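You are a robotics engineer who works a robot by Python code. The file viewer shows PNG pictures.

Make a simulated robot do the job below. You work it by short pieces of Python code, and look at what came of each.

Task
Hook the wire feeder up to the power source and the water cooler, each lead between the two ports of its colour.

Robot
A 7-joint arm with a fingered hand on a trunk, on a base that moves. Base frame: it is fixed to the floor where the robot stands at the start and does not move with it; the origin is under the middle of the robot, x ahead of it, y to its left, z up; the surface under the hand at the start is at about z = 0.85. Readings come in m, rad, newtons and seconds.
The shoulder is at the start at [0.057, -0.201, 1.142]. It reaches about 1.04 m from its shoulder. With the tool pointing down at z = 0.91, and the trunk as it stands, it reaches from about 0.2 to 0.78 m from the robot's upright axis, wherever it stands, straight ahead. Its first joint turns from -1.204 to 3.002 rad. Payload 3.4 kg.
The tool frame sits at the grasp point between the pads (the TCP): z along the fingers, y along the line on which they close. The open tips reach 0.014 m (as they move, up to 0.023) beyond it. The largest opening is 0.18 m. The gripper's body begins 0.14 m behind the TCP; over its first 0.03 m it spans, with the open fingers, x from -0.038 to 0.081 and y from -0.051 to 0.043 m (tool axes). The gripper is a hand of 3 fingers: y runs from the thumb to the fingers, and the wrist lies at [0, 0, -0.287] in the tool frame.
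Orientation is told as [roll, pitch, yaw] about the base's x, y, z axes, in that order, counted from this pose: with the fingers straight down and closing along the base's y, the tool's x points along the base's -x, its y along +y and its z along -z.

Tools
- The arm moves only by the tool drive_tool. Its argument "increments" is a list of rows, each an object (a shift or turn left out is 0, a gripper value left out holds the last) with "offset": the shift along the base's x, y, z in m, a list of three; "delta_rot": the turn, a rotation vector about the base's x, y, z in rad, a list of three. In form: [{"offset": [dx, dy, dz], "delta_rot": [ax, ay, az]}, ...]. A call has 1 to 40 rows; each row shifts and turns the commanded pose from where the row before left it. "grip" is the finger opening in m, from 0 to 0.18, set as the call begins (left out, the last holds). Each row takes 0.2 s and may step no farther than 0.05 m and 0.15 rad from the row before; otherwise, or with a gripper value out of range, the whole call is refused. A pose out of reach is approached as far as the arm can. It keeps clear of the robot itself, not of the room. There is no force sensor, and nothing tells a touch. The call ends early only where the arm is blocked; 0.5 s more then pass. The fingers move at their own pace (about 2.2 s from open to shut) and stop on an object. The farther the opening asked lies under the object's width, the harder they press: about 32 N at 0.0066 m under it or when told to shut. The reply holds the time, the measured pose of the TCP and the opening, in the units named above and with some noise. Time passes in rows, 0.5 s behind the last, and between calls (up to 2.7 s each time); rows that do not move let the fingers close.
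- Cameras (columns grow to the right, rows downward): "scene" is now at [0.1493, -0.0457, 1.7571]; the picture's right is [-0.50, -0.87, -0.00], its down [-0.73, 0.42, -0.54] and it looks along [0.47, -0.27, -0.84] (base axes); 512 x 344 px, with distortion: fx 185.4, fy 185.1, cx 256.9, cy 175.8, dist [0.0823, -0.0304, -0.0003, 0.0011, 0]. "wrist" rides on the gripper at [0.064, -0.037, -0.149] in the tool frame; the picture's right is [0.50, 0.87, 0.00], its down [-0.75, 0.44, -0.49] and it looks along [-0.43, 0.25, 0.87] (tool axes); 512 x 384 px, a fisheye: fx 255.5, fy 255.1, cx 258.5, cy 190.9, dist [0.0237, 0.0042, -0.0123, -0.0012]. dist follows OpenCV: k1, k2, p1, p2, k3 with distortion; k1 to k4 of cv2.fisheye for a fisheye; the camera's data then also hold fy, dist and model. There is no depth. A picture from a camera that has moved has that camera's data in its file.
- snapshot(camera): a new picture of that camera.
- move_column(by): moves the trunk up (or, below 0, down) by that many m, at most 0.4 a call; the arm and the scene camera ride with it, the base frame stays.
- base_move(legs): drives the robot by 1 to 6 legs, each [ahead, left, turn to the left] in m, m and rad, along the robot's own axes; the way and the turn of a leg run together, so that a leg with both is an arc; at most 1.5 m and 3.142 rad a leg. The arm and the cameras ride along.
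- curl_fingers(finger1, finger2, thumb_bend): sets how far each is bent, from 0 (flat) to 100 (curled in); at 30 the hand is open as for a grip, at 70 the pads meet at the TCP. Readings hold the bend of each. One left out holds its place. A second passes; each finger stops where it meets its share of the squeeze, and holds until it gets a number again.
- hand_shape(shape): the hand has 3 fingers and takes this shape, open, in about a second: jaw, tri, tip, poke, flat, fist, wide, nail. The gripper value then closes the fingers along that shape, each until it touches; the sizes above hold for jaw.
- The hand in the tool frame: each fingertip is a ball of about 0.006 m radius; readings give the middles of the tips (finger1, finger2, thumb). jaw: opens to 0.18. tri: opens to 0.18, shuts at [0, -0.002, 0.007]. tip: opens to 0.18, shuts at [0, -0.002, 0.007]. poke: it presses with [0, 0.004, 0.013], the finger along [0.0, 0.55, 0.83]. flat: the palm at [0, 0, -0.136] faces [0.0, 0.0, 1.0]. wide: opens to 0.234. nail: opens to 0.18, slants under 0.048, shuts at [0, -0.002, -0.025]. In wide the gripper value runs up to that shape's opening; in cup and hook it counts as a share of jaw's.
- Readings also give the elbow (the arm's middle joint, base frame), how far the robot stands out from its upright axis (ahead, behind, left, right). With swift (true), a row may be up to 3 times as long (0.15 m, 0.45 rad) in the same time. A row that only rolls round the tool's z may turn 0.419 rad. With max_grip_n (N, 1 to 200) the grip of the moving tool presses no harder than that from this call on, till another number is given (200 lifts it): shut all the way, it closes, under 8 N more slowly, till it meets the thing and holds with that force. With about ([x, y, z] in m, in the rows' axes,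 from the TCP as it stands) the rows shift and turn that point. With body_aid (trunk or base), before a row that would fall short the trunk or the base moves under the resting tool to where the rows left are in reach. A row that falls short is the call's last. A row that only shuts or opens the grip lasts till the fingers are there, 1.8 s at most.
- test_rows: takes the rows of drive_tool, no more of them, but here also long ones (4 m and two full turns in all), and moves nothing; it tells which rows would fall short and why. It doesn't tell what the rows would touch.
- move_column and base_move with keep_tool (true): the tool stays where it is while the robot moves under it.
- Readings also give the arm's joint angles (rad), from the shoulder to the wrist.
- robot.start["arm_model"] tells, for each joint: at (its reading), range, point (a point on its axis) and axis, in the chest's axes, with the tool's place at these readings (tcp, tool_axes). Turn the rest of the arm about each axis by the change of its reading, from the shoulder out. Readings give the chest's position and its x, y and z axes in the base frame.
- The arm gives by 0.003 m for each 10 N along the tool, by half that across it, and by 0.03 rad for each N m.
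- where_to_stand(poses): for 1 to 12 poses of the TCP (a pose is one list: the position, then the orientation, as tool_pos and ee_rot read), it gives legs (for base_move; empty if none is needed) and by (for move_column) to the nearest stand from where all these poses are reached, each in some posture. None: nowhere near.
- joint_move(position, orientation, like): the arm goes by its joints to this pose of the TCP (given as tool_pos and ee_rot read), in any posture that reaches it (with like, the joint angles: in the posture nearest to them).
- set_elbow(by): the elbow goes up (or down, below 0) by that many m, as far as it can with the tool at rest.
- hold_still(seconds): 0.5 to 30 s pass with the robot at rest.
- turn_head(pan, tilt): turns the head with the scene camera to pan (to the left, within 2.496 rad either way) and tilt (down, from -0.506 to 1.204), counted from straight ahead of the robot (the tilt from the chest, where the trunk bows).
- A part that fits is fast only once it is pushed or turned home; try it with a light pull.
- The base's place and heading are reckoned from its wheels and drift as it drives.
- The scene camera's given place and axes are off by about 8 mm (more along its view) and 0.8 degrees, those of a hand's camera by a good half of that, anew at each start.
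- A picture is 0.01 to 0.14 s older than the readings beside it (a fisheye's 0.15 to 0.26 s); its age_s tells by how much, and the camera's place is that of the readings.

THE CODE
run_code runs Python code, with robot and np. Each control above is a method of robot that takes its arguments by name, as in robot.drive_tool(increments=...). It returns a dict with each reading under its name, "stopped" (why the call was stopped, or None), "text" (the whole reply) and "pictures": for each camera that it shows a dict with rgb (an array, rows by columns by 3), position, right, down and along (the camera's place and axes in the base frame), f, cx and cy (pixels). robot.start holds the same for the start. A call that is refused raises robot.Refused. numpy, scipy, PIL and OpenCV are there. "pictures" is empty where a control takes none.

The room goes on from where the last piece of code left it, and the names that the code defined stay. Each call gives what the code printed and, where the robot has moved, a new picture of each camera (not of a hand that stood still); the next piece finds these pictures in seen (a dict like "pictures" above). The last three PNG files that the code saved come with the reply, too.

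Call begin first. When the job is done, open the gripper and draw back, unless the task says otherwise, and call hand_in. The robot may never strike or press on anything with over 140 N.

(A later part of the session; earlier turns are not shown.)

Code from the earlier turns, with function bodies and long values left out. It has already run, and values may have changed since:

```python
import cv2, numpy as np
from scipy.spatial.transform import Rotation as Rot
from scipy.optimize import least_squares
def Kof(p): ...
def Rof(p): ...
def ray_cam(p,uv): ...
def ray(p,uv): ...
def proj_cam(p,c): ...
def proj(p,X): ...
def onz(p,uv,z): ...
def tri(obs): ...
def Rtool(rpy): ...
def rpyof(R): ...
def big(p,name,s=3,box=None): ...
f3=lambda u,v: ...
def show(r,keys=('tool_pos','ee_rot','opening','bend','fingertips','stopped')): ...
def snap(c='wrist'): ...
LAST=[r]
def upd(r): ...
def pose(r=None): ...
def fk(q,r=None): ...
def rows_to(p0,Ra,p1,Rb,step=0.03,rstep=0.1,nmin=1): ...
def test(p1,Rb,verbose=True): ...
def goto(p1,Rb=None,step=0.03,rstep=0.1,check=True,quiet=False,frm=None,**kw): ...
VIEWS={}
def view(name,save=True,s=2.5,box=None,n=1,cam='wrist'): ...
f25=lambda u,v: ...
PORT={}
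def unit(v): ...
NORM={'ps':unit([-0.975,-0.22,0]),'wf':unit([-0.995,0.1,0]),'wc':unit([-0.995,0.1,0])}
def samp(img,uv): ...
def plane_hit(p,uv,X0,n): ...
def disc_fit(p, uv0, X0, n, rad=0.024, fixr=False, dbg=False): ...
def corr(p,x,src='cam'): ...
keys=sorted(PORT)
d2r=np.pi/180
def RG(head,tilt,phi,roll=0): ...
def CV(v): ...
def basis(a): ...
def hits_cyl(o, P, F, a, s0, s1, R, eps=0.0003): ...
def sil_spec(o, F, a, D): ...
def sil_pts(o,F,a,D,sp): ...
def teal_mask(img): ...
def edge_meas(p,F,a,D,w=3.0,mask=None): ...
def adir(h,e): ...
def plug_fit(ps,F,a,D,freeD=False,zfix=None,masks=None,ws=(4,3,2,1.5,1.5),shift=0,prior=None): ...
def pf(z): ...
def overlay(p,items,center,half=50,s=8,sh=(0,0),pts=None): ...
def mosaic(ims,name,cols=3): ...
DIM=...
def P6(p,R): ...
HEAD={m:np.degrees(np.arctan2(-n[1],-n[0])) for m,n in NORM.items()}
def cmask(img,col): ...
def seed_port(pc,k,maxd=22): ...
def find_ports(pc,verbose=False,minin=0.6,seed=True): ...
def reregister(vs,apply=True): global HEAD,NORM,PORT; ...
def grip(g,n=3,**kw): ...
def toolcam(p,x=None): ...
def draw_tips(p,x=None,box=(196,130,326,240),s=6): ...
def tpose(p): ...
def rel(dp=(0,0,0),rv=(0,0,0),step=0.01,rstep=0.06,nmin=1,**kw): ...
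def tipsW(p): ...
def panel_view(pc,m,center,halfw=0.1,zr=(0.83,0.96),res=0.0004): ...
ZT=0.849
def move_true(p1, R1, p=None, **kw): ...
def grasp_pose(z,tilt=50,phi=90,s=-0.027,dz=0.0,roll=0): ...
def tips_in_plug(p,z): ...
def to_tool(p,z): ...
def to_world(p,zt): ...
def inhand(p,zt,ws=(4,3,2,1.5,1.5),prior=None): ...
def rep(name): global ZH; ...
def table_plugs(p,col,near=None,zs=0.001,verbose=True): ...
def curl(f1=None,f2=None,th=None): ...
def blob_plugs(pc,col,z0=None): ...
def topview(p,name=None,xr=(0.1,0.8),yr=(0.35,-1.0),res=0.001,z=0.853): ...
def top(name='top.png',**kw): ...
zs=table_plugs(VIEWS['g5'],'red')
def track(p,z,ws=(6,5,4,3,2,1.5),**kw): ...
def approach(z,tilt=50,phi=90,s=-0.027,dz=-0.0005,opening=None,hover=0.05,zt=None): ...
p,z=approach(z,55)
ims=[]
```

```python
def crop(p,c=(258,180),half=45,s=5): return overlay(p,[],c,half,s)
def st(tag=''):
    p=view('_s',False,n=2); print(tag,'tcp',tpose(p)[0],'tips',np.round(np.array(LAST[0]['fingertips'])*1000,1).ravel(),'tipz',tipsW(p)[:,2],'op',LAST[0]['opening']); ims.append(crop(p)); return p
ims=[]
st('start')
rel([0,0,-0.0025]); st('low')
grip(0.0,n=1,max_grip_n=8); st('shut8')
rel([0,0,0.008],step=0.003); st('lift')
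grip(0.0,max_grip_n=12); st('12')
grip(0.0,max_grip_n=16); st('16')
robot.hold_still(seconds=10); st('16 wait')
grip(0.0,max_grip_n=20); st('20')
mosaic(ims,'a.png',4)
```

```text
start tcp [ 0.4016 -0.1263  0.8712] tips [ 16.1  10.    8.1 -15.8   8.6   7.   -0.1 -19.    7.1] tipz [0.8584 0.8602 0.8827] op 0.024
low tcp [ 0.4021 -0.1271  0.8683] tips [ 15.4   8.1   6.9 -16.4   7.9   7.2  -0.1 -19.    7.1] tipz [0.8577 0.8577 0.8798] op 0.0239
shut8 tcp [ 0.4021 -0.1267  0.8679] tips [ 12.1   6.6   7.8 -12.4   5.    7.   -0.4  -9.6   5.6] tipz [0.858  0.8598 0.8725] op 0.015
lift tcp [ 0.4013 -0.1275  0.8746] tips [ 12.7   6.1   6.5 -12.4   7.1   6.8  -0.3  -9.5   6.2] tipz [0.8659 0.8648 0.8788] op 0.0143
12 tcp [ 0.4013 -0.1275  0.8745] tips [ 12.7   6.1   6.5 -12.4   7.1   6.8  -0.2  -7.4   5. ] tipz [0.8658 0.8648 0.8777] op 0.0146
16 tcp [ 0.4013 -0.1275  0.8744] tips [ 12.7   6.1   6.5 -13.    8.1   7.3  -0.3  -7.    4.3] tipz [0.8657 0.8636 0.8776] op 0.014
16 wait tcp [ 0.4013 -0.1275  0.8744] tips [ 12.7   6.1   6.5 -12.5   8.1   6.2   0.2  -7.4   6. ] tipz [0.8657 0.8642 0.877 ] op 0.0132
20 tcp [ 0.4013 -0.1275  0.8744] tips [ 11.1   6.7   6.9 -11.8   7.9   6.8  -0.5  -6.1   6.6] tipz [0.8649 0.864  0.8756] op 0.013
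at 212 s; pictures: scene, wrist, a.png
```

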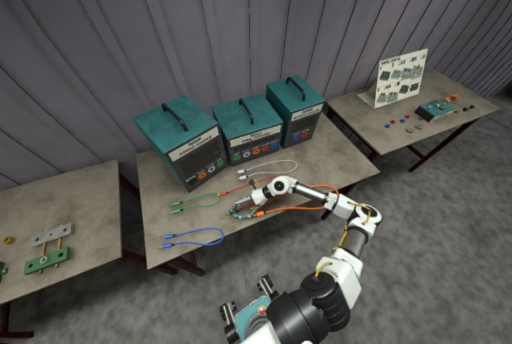

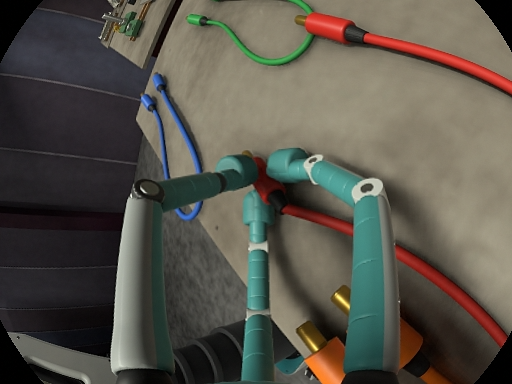

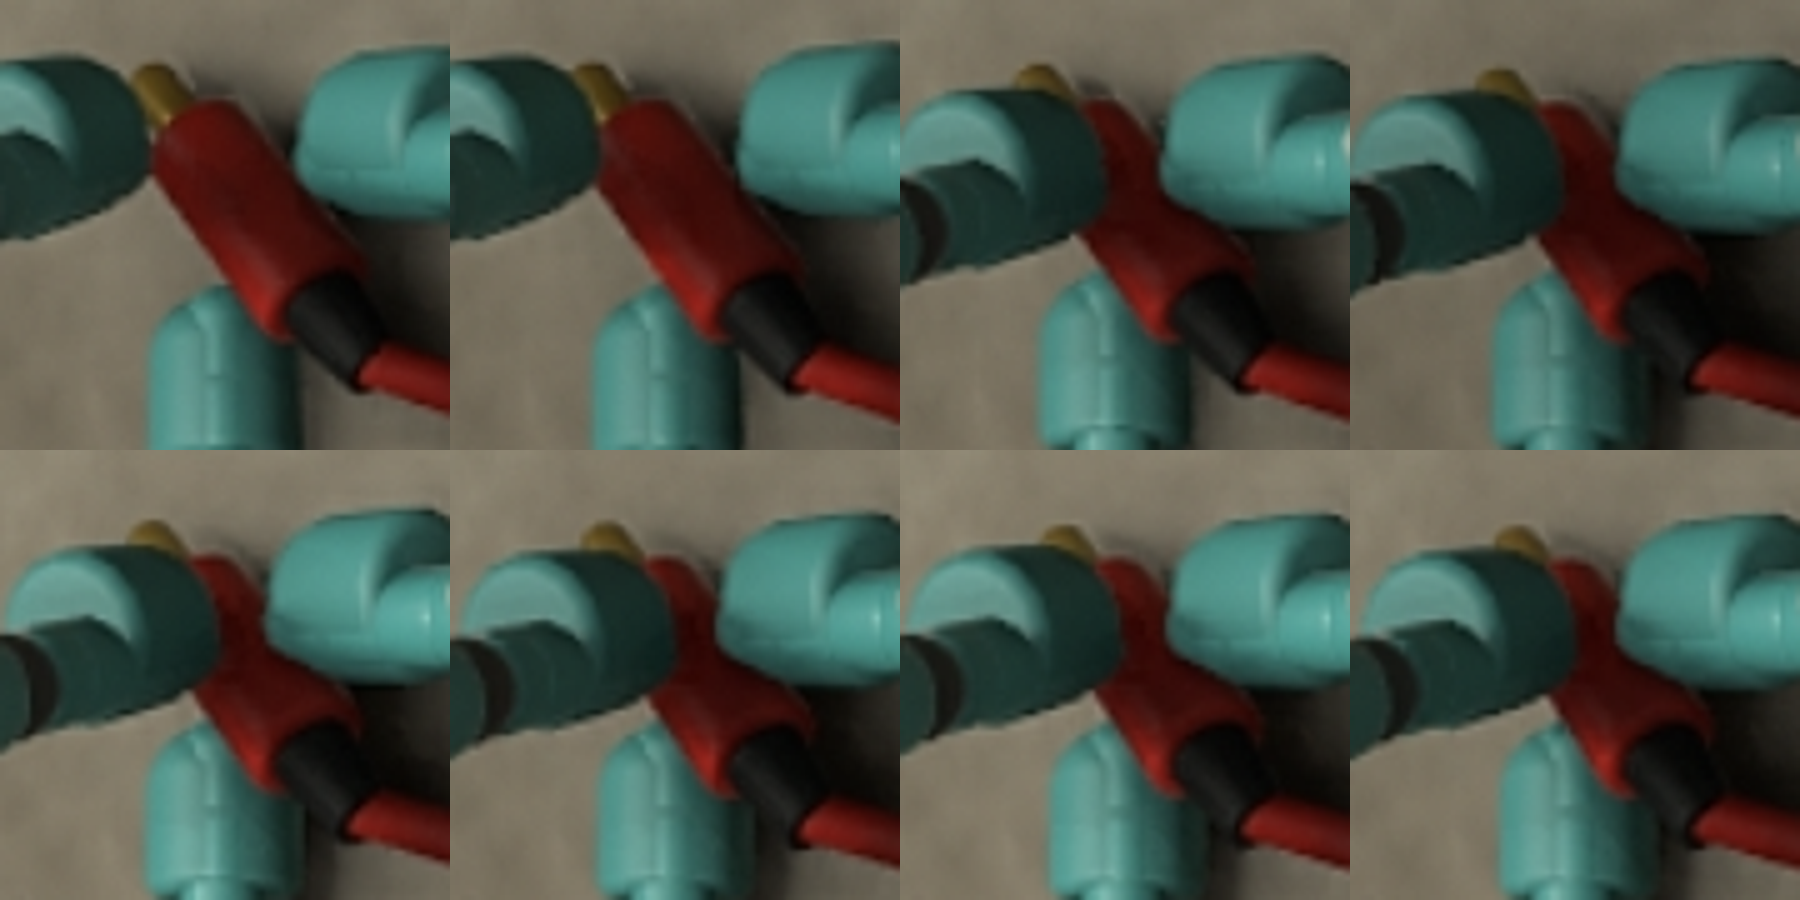

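```python
rel([0,0,-0.006],step=0.003); grip(0.028,max_grip_n=8); grip(0.028)
rel([0,0,0.05]); 
p=view('h',False,n=2); zs=table_plugs(p,'red',zs=0.0003)
ZT=0.849
def approach(z,tilt=52,phi=90,s=-0.028,hover=0.05,zt=None,low=None):
    zt=ZT if zt is None else zt
    zf=(zt,0.0002,0.02)
    grip(2*z['D'][0]+0.011,max_grip_n=8)
    g,Rg=grasp_pose(z,tilt,phi,s)
    goto(g+[0,0,hover],Rg,step=0.025,quiet=True)
    p=view('h',False); z=track(p,z,zfix=zf); 
    g,Rg=grasp_pose(z,tilt,phi,s)
    move_true(g+[0,0,0.02],Rg,p)
    p=view('h',False,n=2); z=track(p,z,ws=(4,3,2,1.5),zfix=zf); print('hover',pf(z))
    g,Rg=grasp_pose(z,tilt,phi,s,dz=0.0015 if z['D'][0]<0.01 else 0)
    move_true(g,Rg,p,step=0.005)
    p=view('h2',False,n=2); z=track(p,z,ws=(4,3,2,1.5),zfix=zf); print('down ',pf(z)); T=tips_in_plug(p,z); print(T.ravel(),tipsW(p)[:,2])
    return p,z
zA=[z for z in zs if z['F'][0]>0.5][0]
p,z=approach(zA)
mosaic([overlay(CV(p),[z],(258,180),50,6)],'a.png')
```

```text
red F=[ 0.5318 -0.1044  0.8577] head=78.5 elev=-1.0 D=[ 9.  35.5  4.4 18. ] rms=0.15 n=57 sd=[0.15 0.24 0.28],[0.2 0.5]
hover F=[ 0.5297 -0.1054  0.8579] head=81.3 elev=-1.1 D=[ 9.  35.5  4.4 18. ] rms=0.24 n=47 sd=[0.1  0.2  0.19],[0.3 0.5]
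down  F=[ 0.531  -0.1043  0.858 ] head=81.5 elev=-0.5 D=[ 9.  35.5  4.4 18. ] rms=0.31 n=50 sd=[0.11 0.23 0.19],[0.3 0.5]
[-30.7 -17.2   1.1 -30.1  18.3   2.1 -10.8   0.6  26.4] [0.8593 0.8603 0.8844]
at 224 s; pictures: scene, wrist, a.png
```

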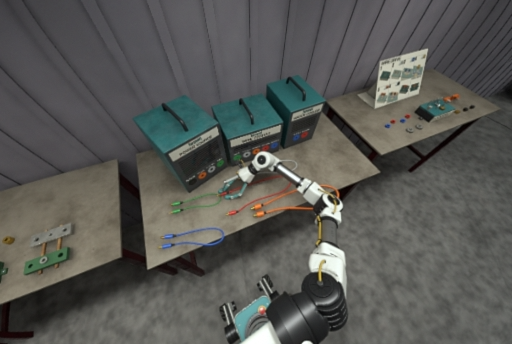

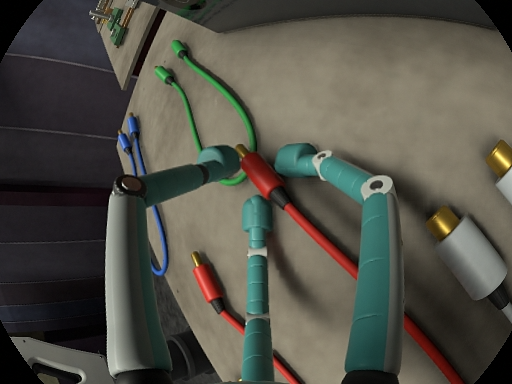

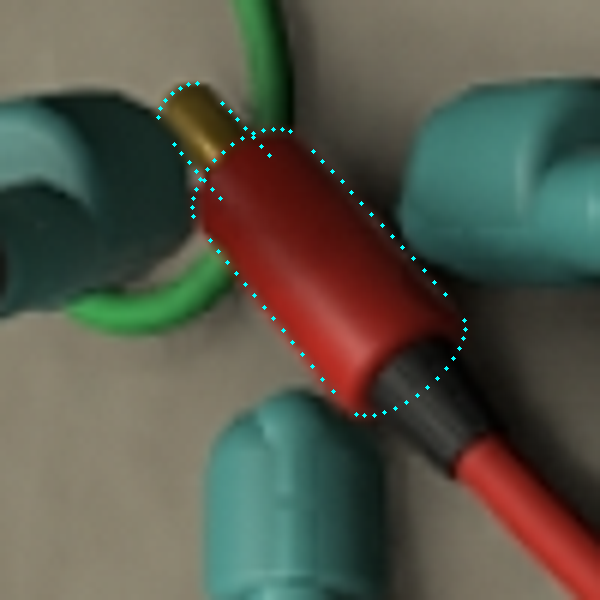

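```python
def circle3(tips):
    T=np.array(tips); return T
def close_on(z,force=12,ztip=None):
    R=z['D'][0]; ztip=max(0.8570,ZT+R-0.003) if ztip is None else ztip
    grip(2*(R+0.0075)/0.866-0.012,max_grip_n=8)
    p=view('_s',False); rel([0,0,ztip-tipsW(p)[:2,2].mean()],step=0.003)
    st('low')
    grip(0.0,n=1,max_grip_n=8); p=st('shut')
    rel([0,0,0.008],step=0.003); grip(0.0,max_grip_n=force); st('lift')
    return p
ims=[]; ZG=z
close_on(z)
rel([-0.02,0,0.10],step=0.012); st('up')
goto([0.47,-0.28,1.02],RG(50,52,90),step=0.015,rstep=0.05); st('mid')
top(); mosaic(ims,'a.png',5)
```

```text
low tcp [ 0.526  -0.1334  0.8694] tips [ 17.    9.5   6.9 -16.6  10.    6.4   1.2 -19.    7.8] tipz [0.8576 0.8577 0.8795] op 0.0269
shut tcp [ 0.5268 -0.1319  0.87  ] tips [ 13.1   6.1   6.4 -14.8   6.5   7.3   0.6  -7.9   7. ] tipz [0.8612 0.8605 0.8719] op 0.0153
lift tcp [ 0.5272 -0.133   0.8761] tips [ 12.    7.3   6.3 -13.1   6.8   6.5   0.8  -6.1   4.2] tipz [0.8664 0.8668 0.8783] op 0.0137
up tcp [ 0.5056 -0.1325  0.9763] tips [ 11.5   7.    6.9 -13.2   8.3   7.3  -0.1  -7.1   6.2] tipz [0.9665 0.9654 0.9781] op 0.0126
at [ 0.4703 -0.2777  1.0184] err mm [ 0.3  2.3 -1.6] rot err [-0.004 -0.003  0.003] q [1.018, 1.457, -0.766, 1.82, -1.093, 0.953, -0.684]
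mid tcp [ 0.4696 -0.2785  1.0196] tips [ 11.5   7.    6.9 -13.2   6.8   7.   -0.1  -7.1   6.2] tipz [1.0099 1.0098 1.0213] op 0.0132
at 239 s; pictures: scene, wrist, top.png
```

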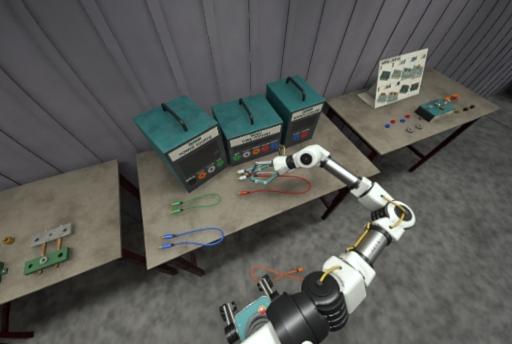

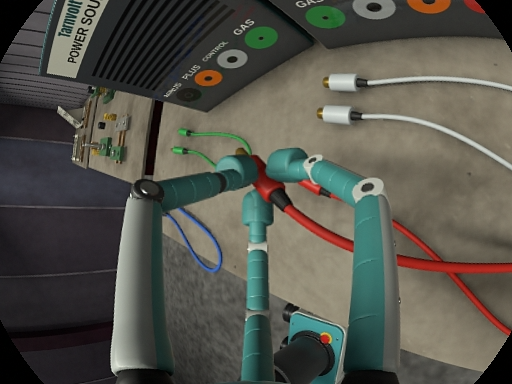

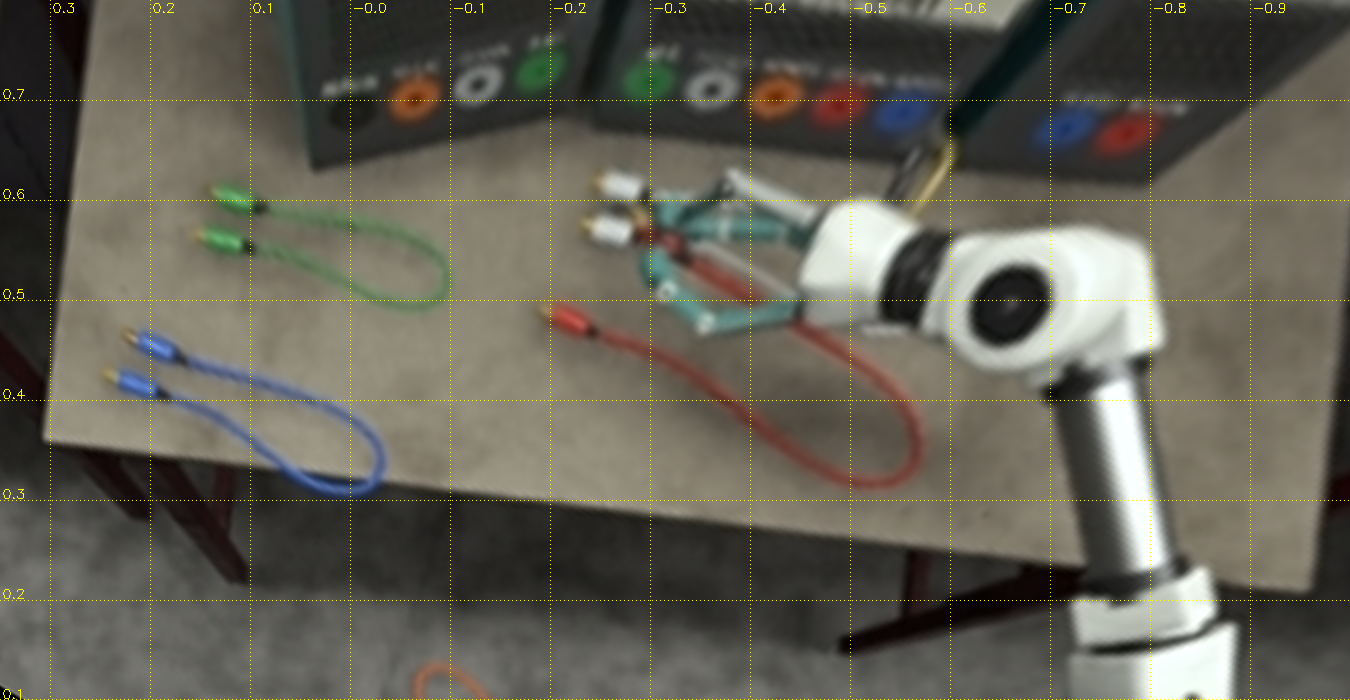

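```python
topview(VIEWS['S'],'floor.png',xr=(-0.3,0.7),yr=(0.4,-1.0),res=0.0015,z=0.01)
ims=[]
goto([0.50,-0.45,0.99],RG(30,52,90),step=0.015,rstep=0.04); st('mid')
top('top1.png')
goto([0.51,-0.62,0.97],RG(10,52,90),step=0.015,rstep=0.04); st('mid')
top('top2.png')
```

```text
at [ 0.5013 -0.4498  0.9891] err mm [ 1.3  0.2 -0.9] rot err [-0.002 -0.001 -0.004] q [0.878, 1.653, -0.833, 1.655, -0.93, 0.733, -0.789]
mid tcp [ 0.5005 -0.4505  0.9905] tips [ 11.1   7.    5.3 -13.6   8.3   7.4   0.4  -5.9   6.2] tipz [0.9817 0.9793 0.9913] op 0.0132
at [ 0.508  -0.6189  0.9686] err mm [-2.   1.1 -1.4] rot err [0.001 0.004 0.002] q [0.819, 1.71, -0.901, 1.433, -0.836, 0.614, -0.787]
mid tcp [ 0.5075 -0.6201  0.9692] tips [ 11.1   7.    5.3 -13.1   7.6   6.7   0.4  -5.9   6.2] tipz [0.9604 0.9591 0.97  ] op 0.0132
at 247 s; pictures: scene, wrist, floor.png, top1.png, top2.png
```

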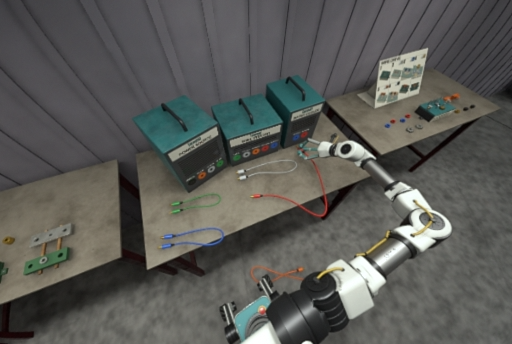

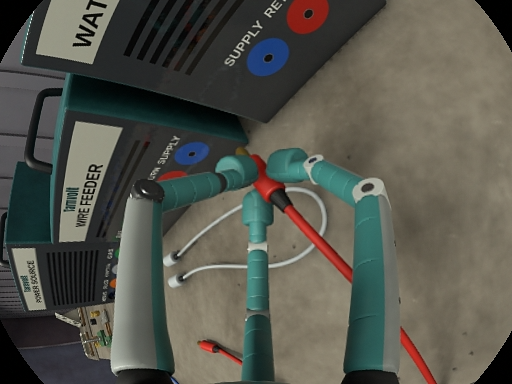

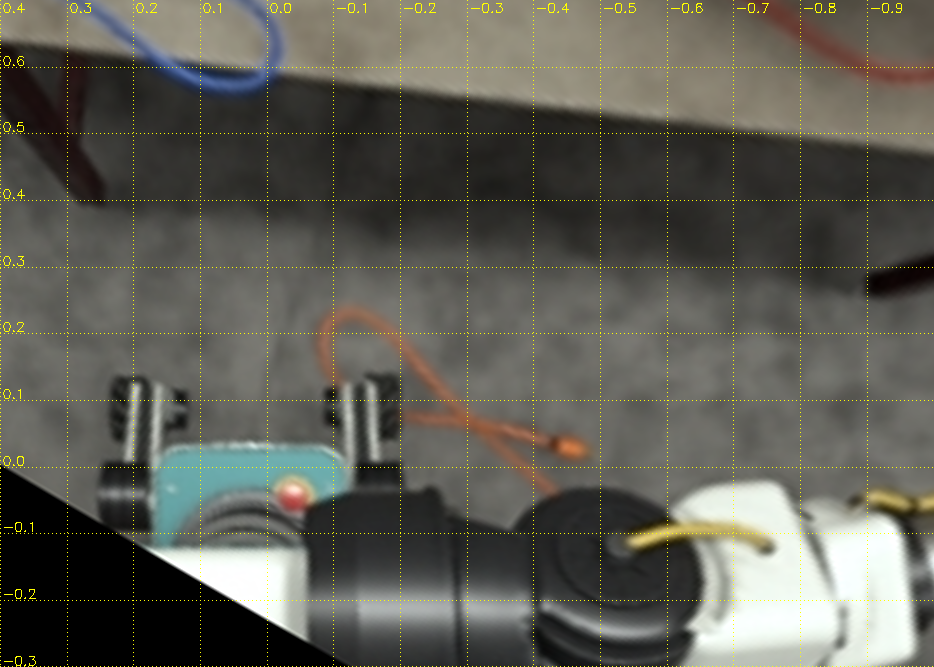

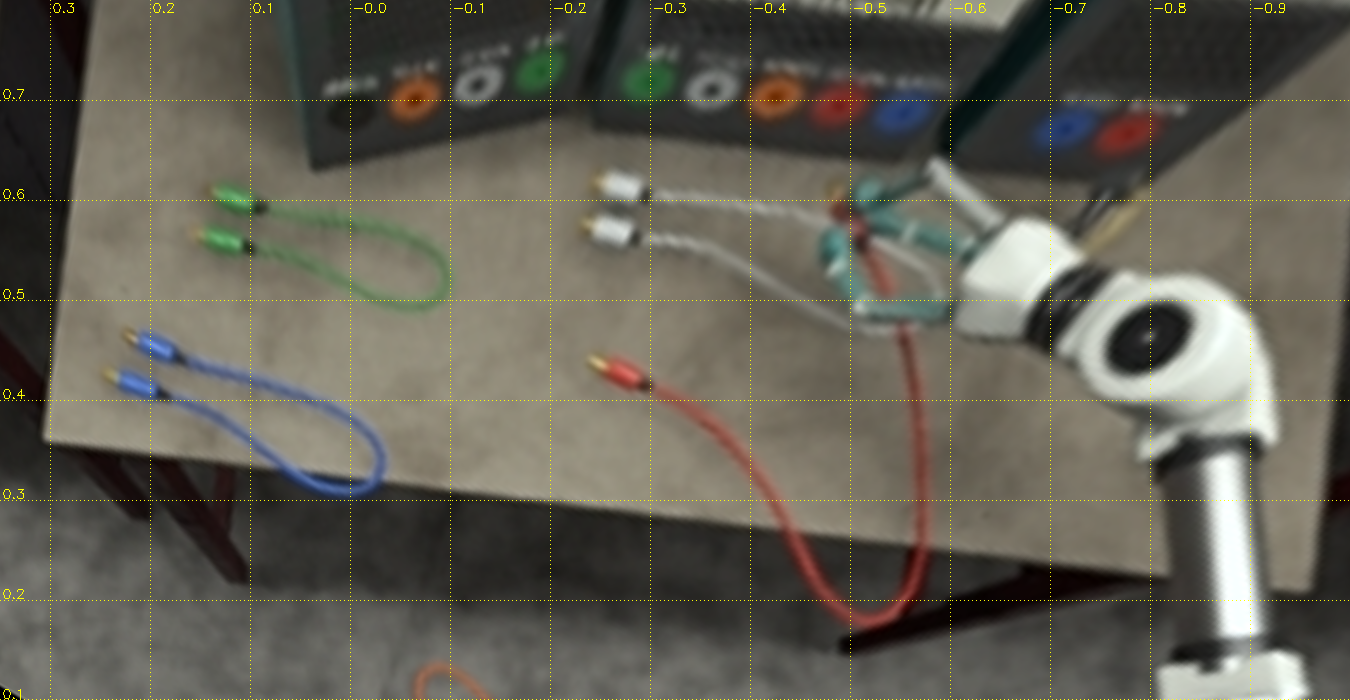

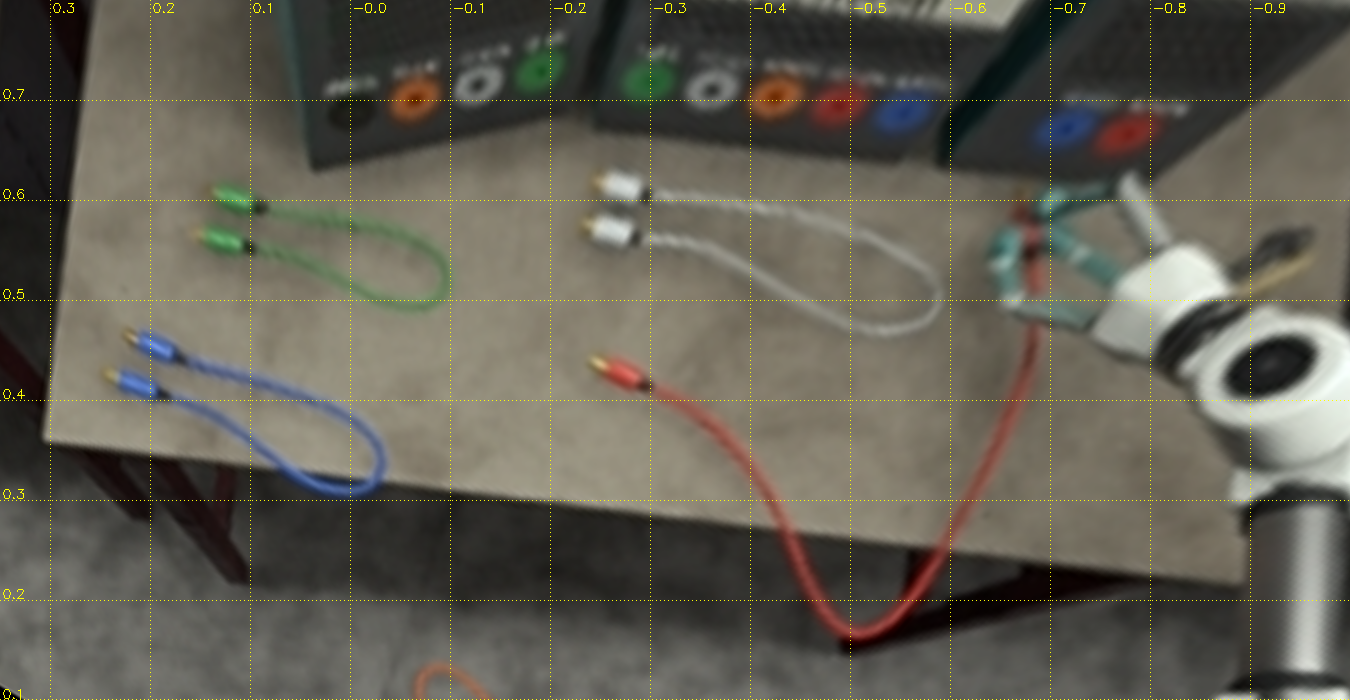

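```python
RD=0.0228
def disc_edges(p,c,n,rad=RD,w=0.003,mask=None,na=120):
    e1=unit(np.cross([0,0,1],n)); e2=np.cross(n,e1)
    an=np.linspace(0,2*np.pi,na,endpoint=False); D=np.cos(an)[:,None]*e1+np.sin(an)[:,None]*e2
    rs=rad+np.linspace(-w,w,49); UV=proj(p,(c+D[:,None,:]*rs[None,:,None]).reshape(-1,3)).reshape(na,49,2)
    I=samp(p['rgb'],UV); ok=(UV[...,0].min(1)>1)&(UV[...,0].max(1)<510)&(UV[...,1].min(1)>1)&(UV[...,1].max(1)<382)
    if mask is not None:
        q=np.round(UV).astype(int); ok&=~mask[np.clip(q[...,1],0,383),np.clip(q[...,0],0,511)].any(1)
    a=I[:,:6].mean(1); b=I[:,-6:].mean(1); dv=a-b
    ok&=(np.ptp(b,axis=1)<22)&(b.max(1)<110)&(np.linalg.norm(dv,axis=1)>25)
    if ok.sum()<8: return np.zeros((0,2))
    md=unit(np.median(dv[ok],0)); ok&=(dv@md/np.maximum(np.linalg.norm(dv,axis=1),1e-6)>0.9)
    s=((I-b[:,None])*dv[:,None]).sum(2)/np.maximum((dv*dv).sum(1),1e-6)[:,None]
    re=rs[0]+(np.clip(s,0,1).sum(1)-0.5)*(rs[1]-rs[0])
    return proj(p,c+D*re[:,None])[ok]
def shiftcam(p,x):
    q=dict(p); q['position']=p['position']+x[:3]; q['right'],q['down'],q['along']=(Rot.from_rotvec(x[3:6]).as_matrix()@Rof(p)).T; return q
def pnp(p,m,sd=0.002,verbose=True,x0=None):
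    # camera pose relative to machine m from its disc rims
    pc=CV(p); mask=teal_mask(pc['rgb']); n=NORM[m]; x=np.zeros(11) if x0 is None else np.r_[x0[:6],np.zeros(5)]
    ks=[k for k in keys if k[:2]==m and ((PORT[k]-pc['position'])@Rof(pc))[2]>0.05 and np.linalg.norm(PORT[k]-pc['position'])<0.36]
    for w in (0.006,0.004,0.0025,0.0025):
        q=shiftcam(pc,x); E={k:disc_edges(q,PORT[k],n,w=w,mask=mask) for k in ks}; E={k:e for k,e in E.items() if len(e)>=12}
        def res(x):
            q=shiftcam(pc,x); out=[]
            for i,(k,e) in enumerate(E.items()):
                X=plane_hit(q,e,PORT[k],n); r_=(np.linalg.norm(X-PORT[k],axis=1)-RD-x[6+i])*1000/0.25
                out.append(np.sign(r_)*np.sqrt(np.log1p(r_**2))*0.5)
            return np.concatenate(out+[x[:3]/sd,x[3:6]/0.004,x[6:]/0.0002])
        so=least_squares(res,x,x_scale=1e-3); x=so.x
    if verbose: print('  pnp',np.round(x[:3]*1000,2),np.round(x[3:6],4),{k:len(e) for k,e in E.items()},'dr',np.round(x[6:6+len(E)]*1000,2),'rms',round(np.sqrt(np.mean(so.fun[:-11]**2)),2))
    return shiftcam(pc,x),x
def tip_centre(tips,a):
    e1,e2=basis(a) ; T=np.array(tips); P=np.c_[T@e1,T@e2]
    A=2*(P[1:]-P[0]); b=(P[1:]**2).sum(1)-(P[0]**2).sum(); c=np.linalg.solve(A,b)
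    return c[0]*e1+c[1]*e2+a*(T[:2]@a).mean(), np.linalg.norm(P[0]-c)
def held_fit(p,zt,ws=(3,2,1.5,1.5),sdp=0.0007):
    t,R=tpose(p); C,rr=tip_centre(p['r']['fingertips'],zt['a']); Cw=t+R@C
    def prior(x):
        a=adir(x[3],x[4]); d=Cw-x[:3]; d=d-(d@a)*a; return d/sdp*0.3
    w=to_world(p,zt); z=plug_fit([CV(p)],w['F'],w['a'],zt['D'],ws=ws,prior=prior if sdp else None); return z,to_tool(p,z)
def held_init(p,col,tilt):
    a=np.array([0,-np.cos(tilt*d2r),np.sin(tilt*d2r)]); C,rr=tip_centre(p['r']['fingertips'],a); best=None
    for s in (0.020,0.024,0.028):
        z,zt=held_fit(p,dict(F=C+a*s,a=a,D=np.array(DIM[col])),ws=(5,4,3,2,1.5))
        sc=z['rms']-0.004*z['n']
        if best is None or sc<best[0]: best=(sc,z,zt)
    return best[1],best[2]
p=view('h',False,n=3); z,ZH=held_init(p,'red',52); print(pf(z),ZH['F'],ZH['a'])
def plug_target(k,zt,gap,Rnow):
    # tool pose that puts the pin tip 'gap' in front of port k, plug square to the panel, least roll
    n=NORM[k[:2]]; a=Rnow@zt['a']; ax=np.cross(a,-n); R=Rot.from_rotvec(ax/max(np.linalg.norm(ax),1e-9)*np.arccos(np.clip(a@-n,-1,1))).as_matrix()@Rnow
    tip=zt['F']+zt['a']*zt['D'][3]
    return PORT[k]+n*gap-R@tip,R
t1,R1=plug_target('wc_red',ZH,0.03,RG(HEAD['wc'],52,90)); print(t1,rpyof(R1))
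goto(t1,R1,step=0.012,rstep=0.04)
p=view('i0',True,n=3); z,ZH=held_fit(p,ZH); print(pf(z),ZH['F'],ZH['a']); q,x=pnp(p,'wc')
z0,_=held_fit(p,ZH,sdp=0); print('free',pf(z0))
mosaic([overlay(CV(p),[z],(250,160),70,6,pts=z['M'][0][1])],'a.png')
```

```text
F=[ 0.5337 -0.6151  0.9561] head=9.4 elev=-3.0 D=[ 9.  35.5  4.4 18. ] rms=0.23 n=25 sd=[0.45 0.33 0.54],[0.5 0.5] [-0.0002 -0.0061  0.029 ] [ 0.0121 -0.5773  0.8164]
[ 0.5457 -0.7315  0.9361] [-0.9553  0.0003  1.4969]
at [ 0.5454 -0.7344  0.9368] err mm [-0.3 -2.9  0.7] rot err [ 0.001  0.001 -0.004] q [0.82, 1.538, -0.846, 1.127, -0.988, 0.562, -0.681]
F=[ 0.573  -0.7368  0.9248] head=-4.2 elev=-1.6 D=[ 9.  35.5  4.4 18. ] rms=0.25 n=26 sd=[0.5  0.21 0.49],[0.5 0.5] [ 0.     -0.0058  0.0297] [-0.0042 -0.5552  0.8317]
  pnp [-1.08  0.35 -0.94] [-0.0003  0.0009 -0.0004] {'wc_blue': 27, 'wc_red': 110} dr [0.08 0.08] rms 0.12
free F=[ 0.5739 -0.7364  0.9238] head=-4.5 elev=-0.9 D=[ 9.  35.5  4.4 18. ] rms=0.25 n=27 sd=[0.99 0.43 1.01],[0.6 0.8]
at 251 s; pictures: scene, wrist, i0.png, a.png
```

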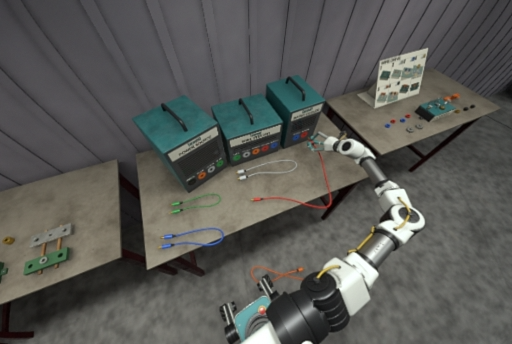

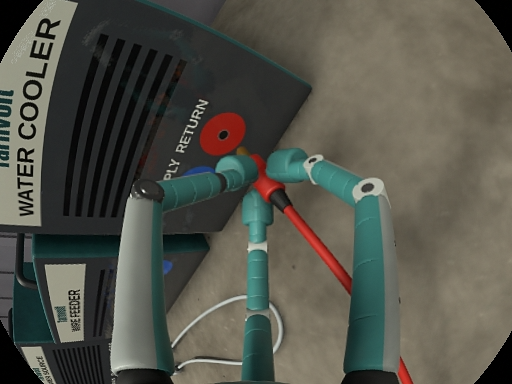

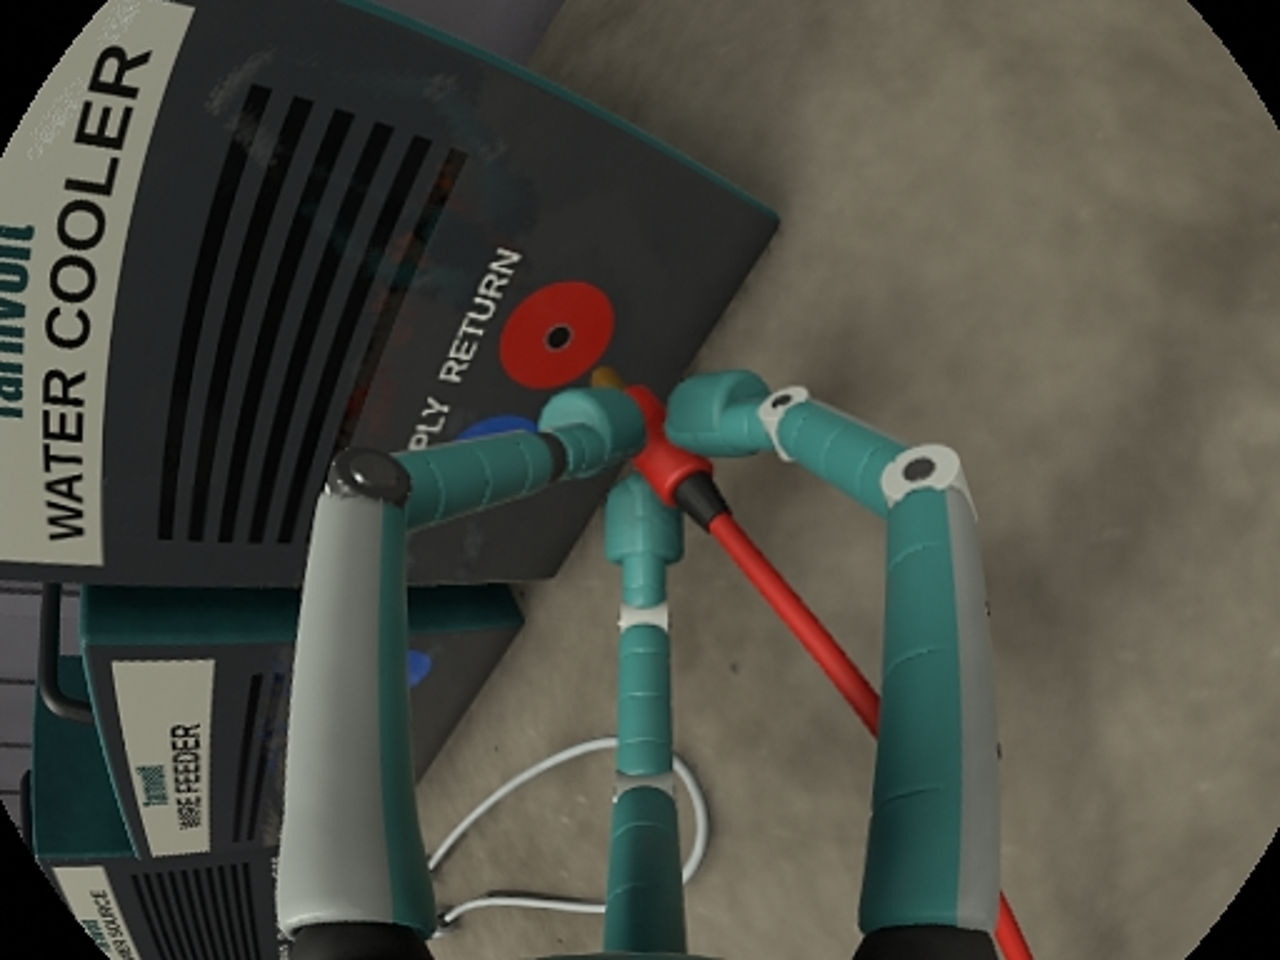

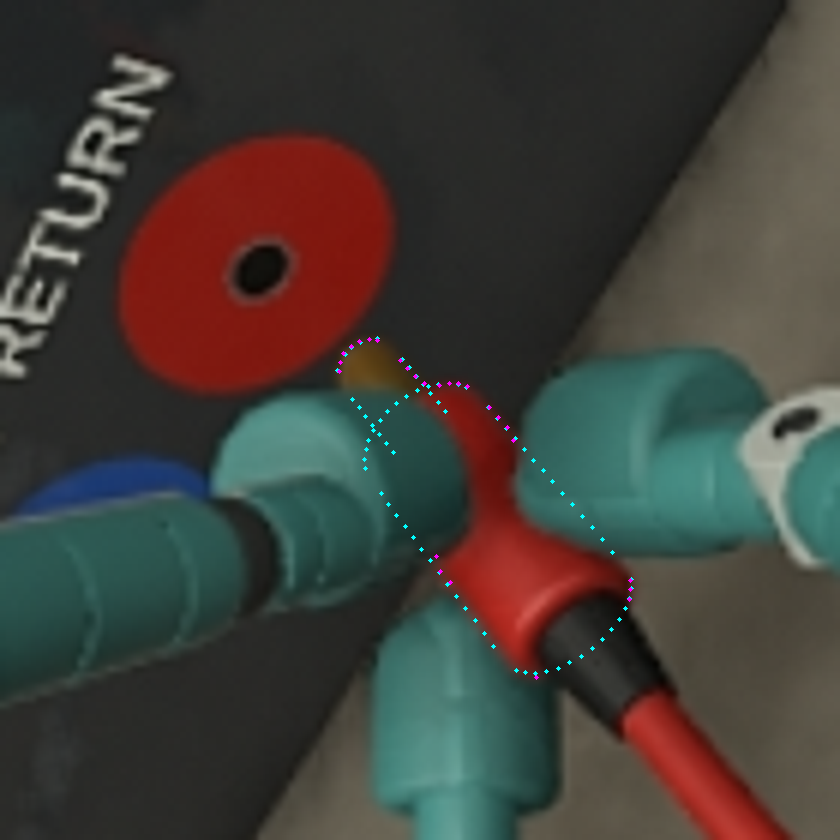

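```python
def pframe(k):
    n=NORM[k[:2]]; return np.array([-n,np.cross([0,0,1.],-n),[0,0,1.]])   # in, left, up
def meas(k,tag='',n=2,fit=True,sdp=0.0007,ws=(3,2,1.5,1.5)):
    global ZH,XP
    p=view('_i',False,n=n); pc=CV(p); q,x=pnp(p,k[:2],verbose=False); XP=x
    if fit: z,ZH=held_fit(p,ZH,ws=ws,sdp=sdp)
    else: z=to_world(p,ZH)
    dR=Rot.from_rotvec(x[3:6]).as_matrix(); tr=lambda X:dR@(X-pc['position'])+q['position']
    B=pframe(k); tip=B@(tr(z['F']+z['a']*z['D'][3])-PORT[k]); a=B@(dR@z['a']); tcp=B@(tr(tpose(p)[0])-PORT[k])
    print(f"{tag} tip {np.round(tip*1000,2)} yaw {np.degrees(np.arctan2(a[1],a[0])):.1f} el {np.degrees(np.arcsin(a[2])):.1f} | tcp {np.round(tcp*1000,1)} | inhand {np.round(ZH['F']*1000,1)} n{z.get('n')} rms {z.get('rms',0):.2f} | pnp {np.round(x[:3]*1000,1)} | tips {np.round(np.array(p['r']['fingertips'])*1000,0).ravel().astype(int)}")
    im=overlay(pc,[z],(250,165),45,5)
    hp=proj(q,PORT[k]); cv2.drawMarker(im,tuple(np.round((hp-[205,120]+.5)*5-.5).astype(int).tolist()),(255,255,0),cv2.MARKER_CROSS,10,1)
    ims.append(im)
    return tip,a
def servo(k,gap,tip,a,rot=True,off=(0,0)):
    B=pframe(k); dp=B.T@(np.array([-gap,off[0],off[1]])-tip)
    rv=B.T@np.cross(a,[1,0,0]) if rot else np.zeros(3)
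    t,R=pose(); lever=R@(ZH['F']+ZH['a']*ZH['D'][3])
    rel(dp-np.cross(rv,lever),rv,step=0.006,rstep=0.03)
ims=[]; K='wc_red'
tip,a=meas(K,'0'); servo(K,0.012,tip,a)
tip,a=meas(K,'1'); servo(K,0.005,tip,a,False)
tip,a=meas(K,'2'); servo(K,0.002,tip,a,False)
tip,a=meas(K,'3')
mosaic(ims,'a.png',4)
```

```text
0 tip [-30.68  -2.9   -1.07] yaw 0.9 el -1.7 | tcp [-76.2  -3.4  11.9] | inhand [-0.  -5.8 29.7] n25 rms 0.22 | pnp [-1.1  0.4 -0.8] | tips [ 11   7   5 -13   8   7   0  -6   6]
1 tip [-10.98   0.83  -1.44] yaw 0.4 el -0.3 | tcp [-56.6   0.8  10. ] | inhand [-0.  -5.7 29.3] n21 rms 0.18 | pnp [-0.7  0.4 -1.4] | tips [ 11   7   5 -13   8   7   0  -6   6]
2 tip [-5.34 -0.88 -0.47] yaw -0.2 el 0.3 | tcp [-51.   -0.5  10.6] | inhand [ 0.1 -5.9 29.2] n20 rms 0.24 | pnp [-0.7  0.3 -2.2] | tips [ 11   7   5 -13   8   7   0  -6   6]
3 tip [-1.92 -0.12 -0.1 ] yaw 0.1 el -0.6 | tcp [-47.5  -0.   11.7] | inhand [-0.1 -5.4 29.5] n21 rms 0.24 | pnp [-0.5  0.7 -1.3] | tips [ 11   7   5 -13   8   7   0  -6   6]
at 257 s; pictures: scene, wrist, a.png
```

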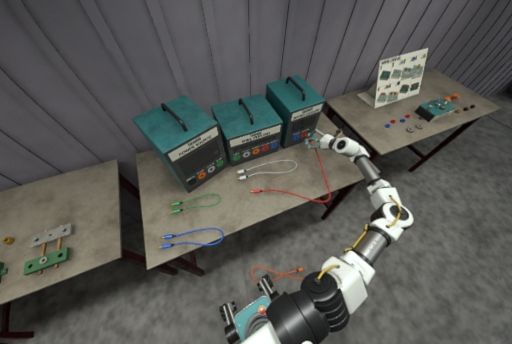

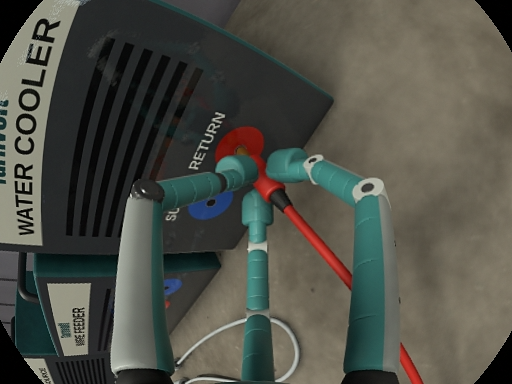

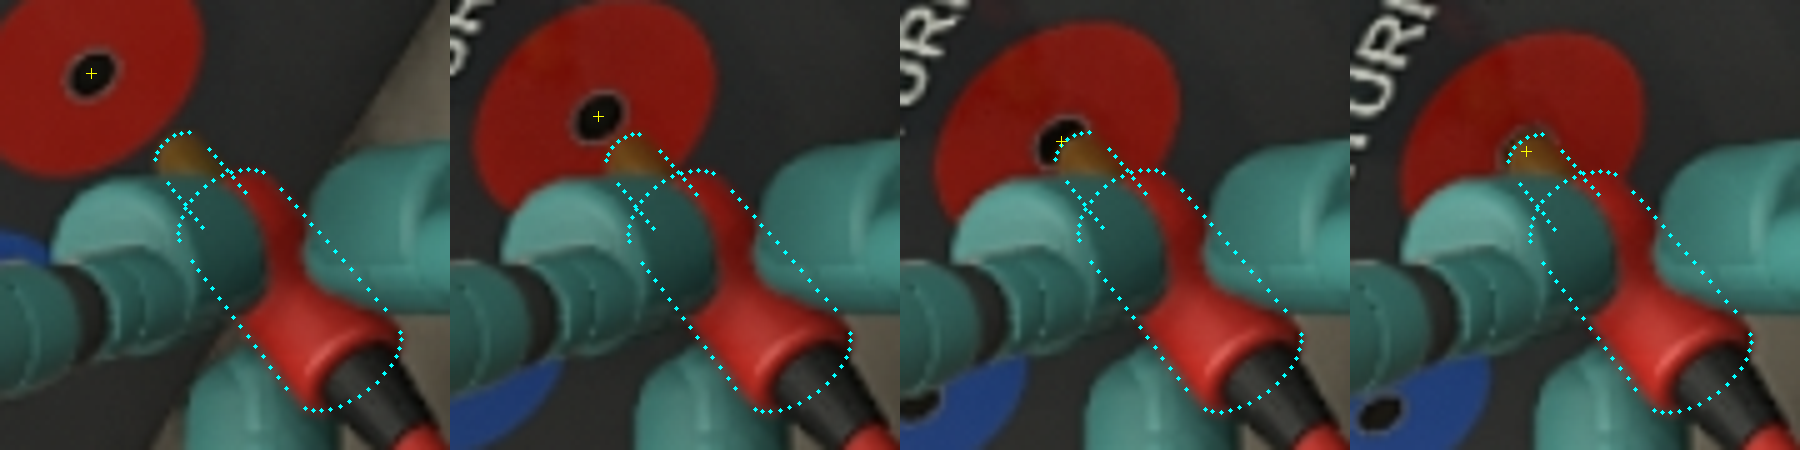

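```python
def rear_shift(p,ref,zt):
    # pixel shift of the plug's rear end in the wrist picture
    c=proj(toolcam(ref),zt['F']-zt['a']*(zt['D'][1]+0.003)); x0,y0=np.round(c).astype(int); h=9; m=14
    f=lambda im:cv2.resize(im.astype(np.float32),None,fx=4,fy=4,interpolation=cv2.INTER_CUBIC)
    T=f(ref['rgb'][y0-h:y0+h,x0-h:x0+h]); I=f(p['rgb'][y0-h-m:y0+h+m,x0-h-m:x0+h+m])
    r=cv2.matchTemplate(I,T,cv2.TM_CCOEFF_NORMED); _,mx,_,l=cv2.minMaxLoc(r); d=np.array(l)/4-m
    ax=proj(toolcam(ref),zt['F']-zt['a']*(zt['D'][1]+0.004))-c; L=np.linalg.norm(ax)
    return d@ax/L**2, (d[0]*ax[1]-d[1]*ax[0])/L, mx
REF=VIEWS['_i']; ims=[]
def push(k,d,lat=(0,0),tag=''):
    rel(pframe(k).T@np.array([d,lat[0],lat[1]]),step=0.0015)
    tip,a=meas(k,tag,fit=False); s=rear_shift(VIEWS['_i'],REF,ZH); print('     back %.1f mm, across %.1f px, match %.2f -> depth %.1f'%(*s,tip[0]*1000-s[0]))
    return tip,s
for i in range(4):
    tip,s=push(K,0.002,tag=str(i))
    if s[0]>2.0: break
mosaic(ims,'a.png',4)
```

```text
0 tip [-0.41  0.59 -0.81] yaw 0.1 el -0.8 | tcp [-46.    0.6  11.2] | inhand [-0.1 -5.4 29.5] n21 rms 0.24 | pnp [-1.4  0.8 -2.5] | tips [ 11   7   5 -13   8   7   0  -6   6]
     back 0.0 mm, across 0.0 px, match 1.00 -> depth -0.4
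1 tip [1.76 0.98 0.07] yaw 0.2 el -0.6 | tcp [-43.9   1.   11.9] | inhand [-0.1 -5.4 29.5] n21 rms 0.24 | pnp [-0.6  1.3 -1.8] | tips [ 11   7   5 -13   8   7   0  -6   6]
     back 0.0 mm, across 0.0 px, match 1.00 -> depth 1.8
2 tip [ 2.66  0.81 -0.01] yaw 0.1 el -0.7 | tcp [-42.9   0.9  11.9] | inhand [-0.1 -5.4 29.5] n21 rms 0.24 | pnp [-1.4 -0.2 -1.5] | tips [ 11   7   5 -13   8   7   0  -6   5]
     back 0.7 mm, across 0.3 px, match 0.99 -> depth 1.9
3 tip [ 3.33  0.41 -0.08] yaw 0.1 el -0.8 | tcp [-42.2   0.5  11.9] | inhand [-0.1 -5.4 29.5] n21 rms 0.24 | pnp [-0.4 -0.3 -1.8] | tips [ 11   8   6 -13   8   7   0  -5   5]
     back 1.7 mm, across 1.0 px, match 0.99 -> depth 1.7
at 262 s; pictures: scene, wrist, a.png
```

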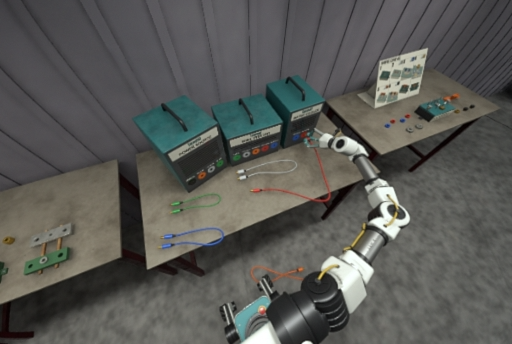

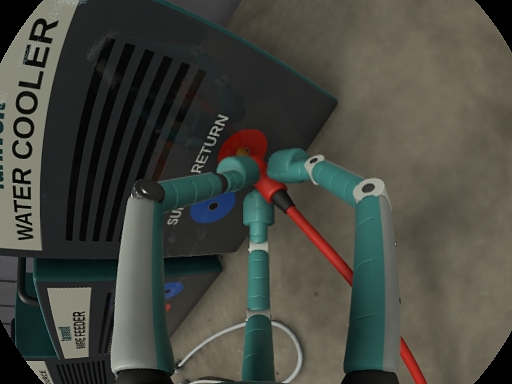

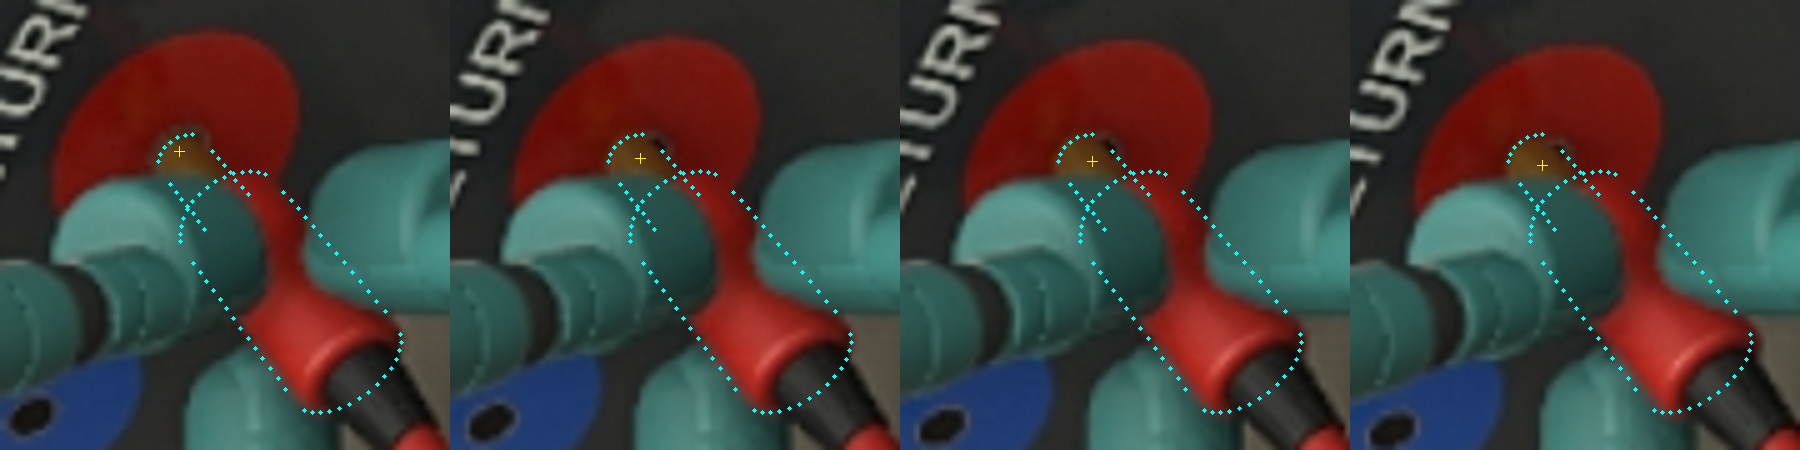

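```python
def zoom(k,p=None,half=20,s=16,axes=True):
    p=p or VIEWS['_i']; q=shiftcam(CV(p),XP); hp=proj(q,PORT[k]); c=np.round(hp).astype(int)
    im=overlay(p,[],c,half,s); im=np.clip(255*(im/255.)**0.6,0,255).astype(np.uint8); im=np.ascontiguousarray(im)
    tr=lambda uv:tuple(np.round((uv-(c-half)+.5)*s-.5).astype(int).tolist())
    B=pframe(k); Rp=DIM[k[3:]][2]
    for an in np.linspace(0,2*np.pi,24,endpoint=False): cv2.circle(im,tr(proj(q,PORT[k]+Rp*(np.cos(an)*B[1]+np.sin(an)*B[2]))),2,(0,255,255),-1)
    if axes:
        for v,t in ((B[1],'L'),(B[2],'U'),(-B[0],'out')): cv2.putText(im,t,tr(proj(q,PORT[k]+0.012*v)),0,0.6,(255,255,255),2)
    return im
ims=[]; meas(K,n=6,fit=False); a1=zoom(K)
rel(pframe(K).T@np.array([-0.0035,0,0]),step=0.002); meas(K,n=6,fit=False); a2=zoom(K)
mosaic([a1,a2],'a.png')
```

```text
tip [ 3.4   0.43 -0.09] yaw 0.1 el -0.8 | tcp [-42.2   0.5  11.9] | inhand [-0.1 -5.4 29.5] n21 rms 0.24 | pnp [-0.5 -0.2 -1.8] | tips [ 11   8   6 -13   8   7   0  -5   5]
 tip [1.8  0.24 0.18] yaw 0.1 el -0.6 | tcp [-43.8   0.4  12.1] | inhand [-0.1 -5.4 29.5] n21 rms 0.24 | pnp [-1.5  0.5 -1.9] | tips [ 11   8   6 -13   8   6   0  -6   5]
at 265 s; pictures: scene, wrist, a.png
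```

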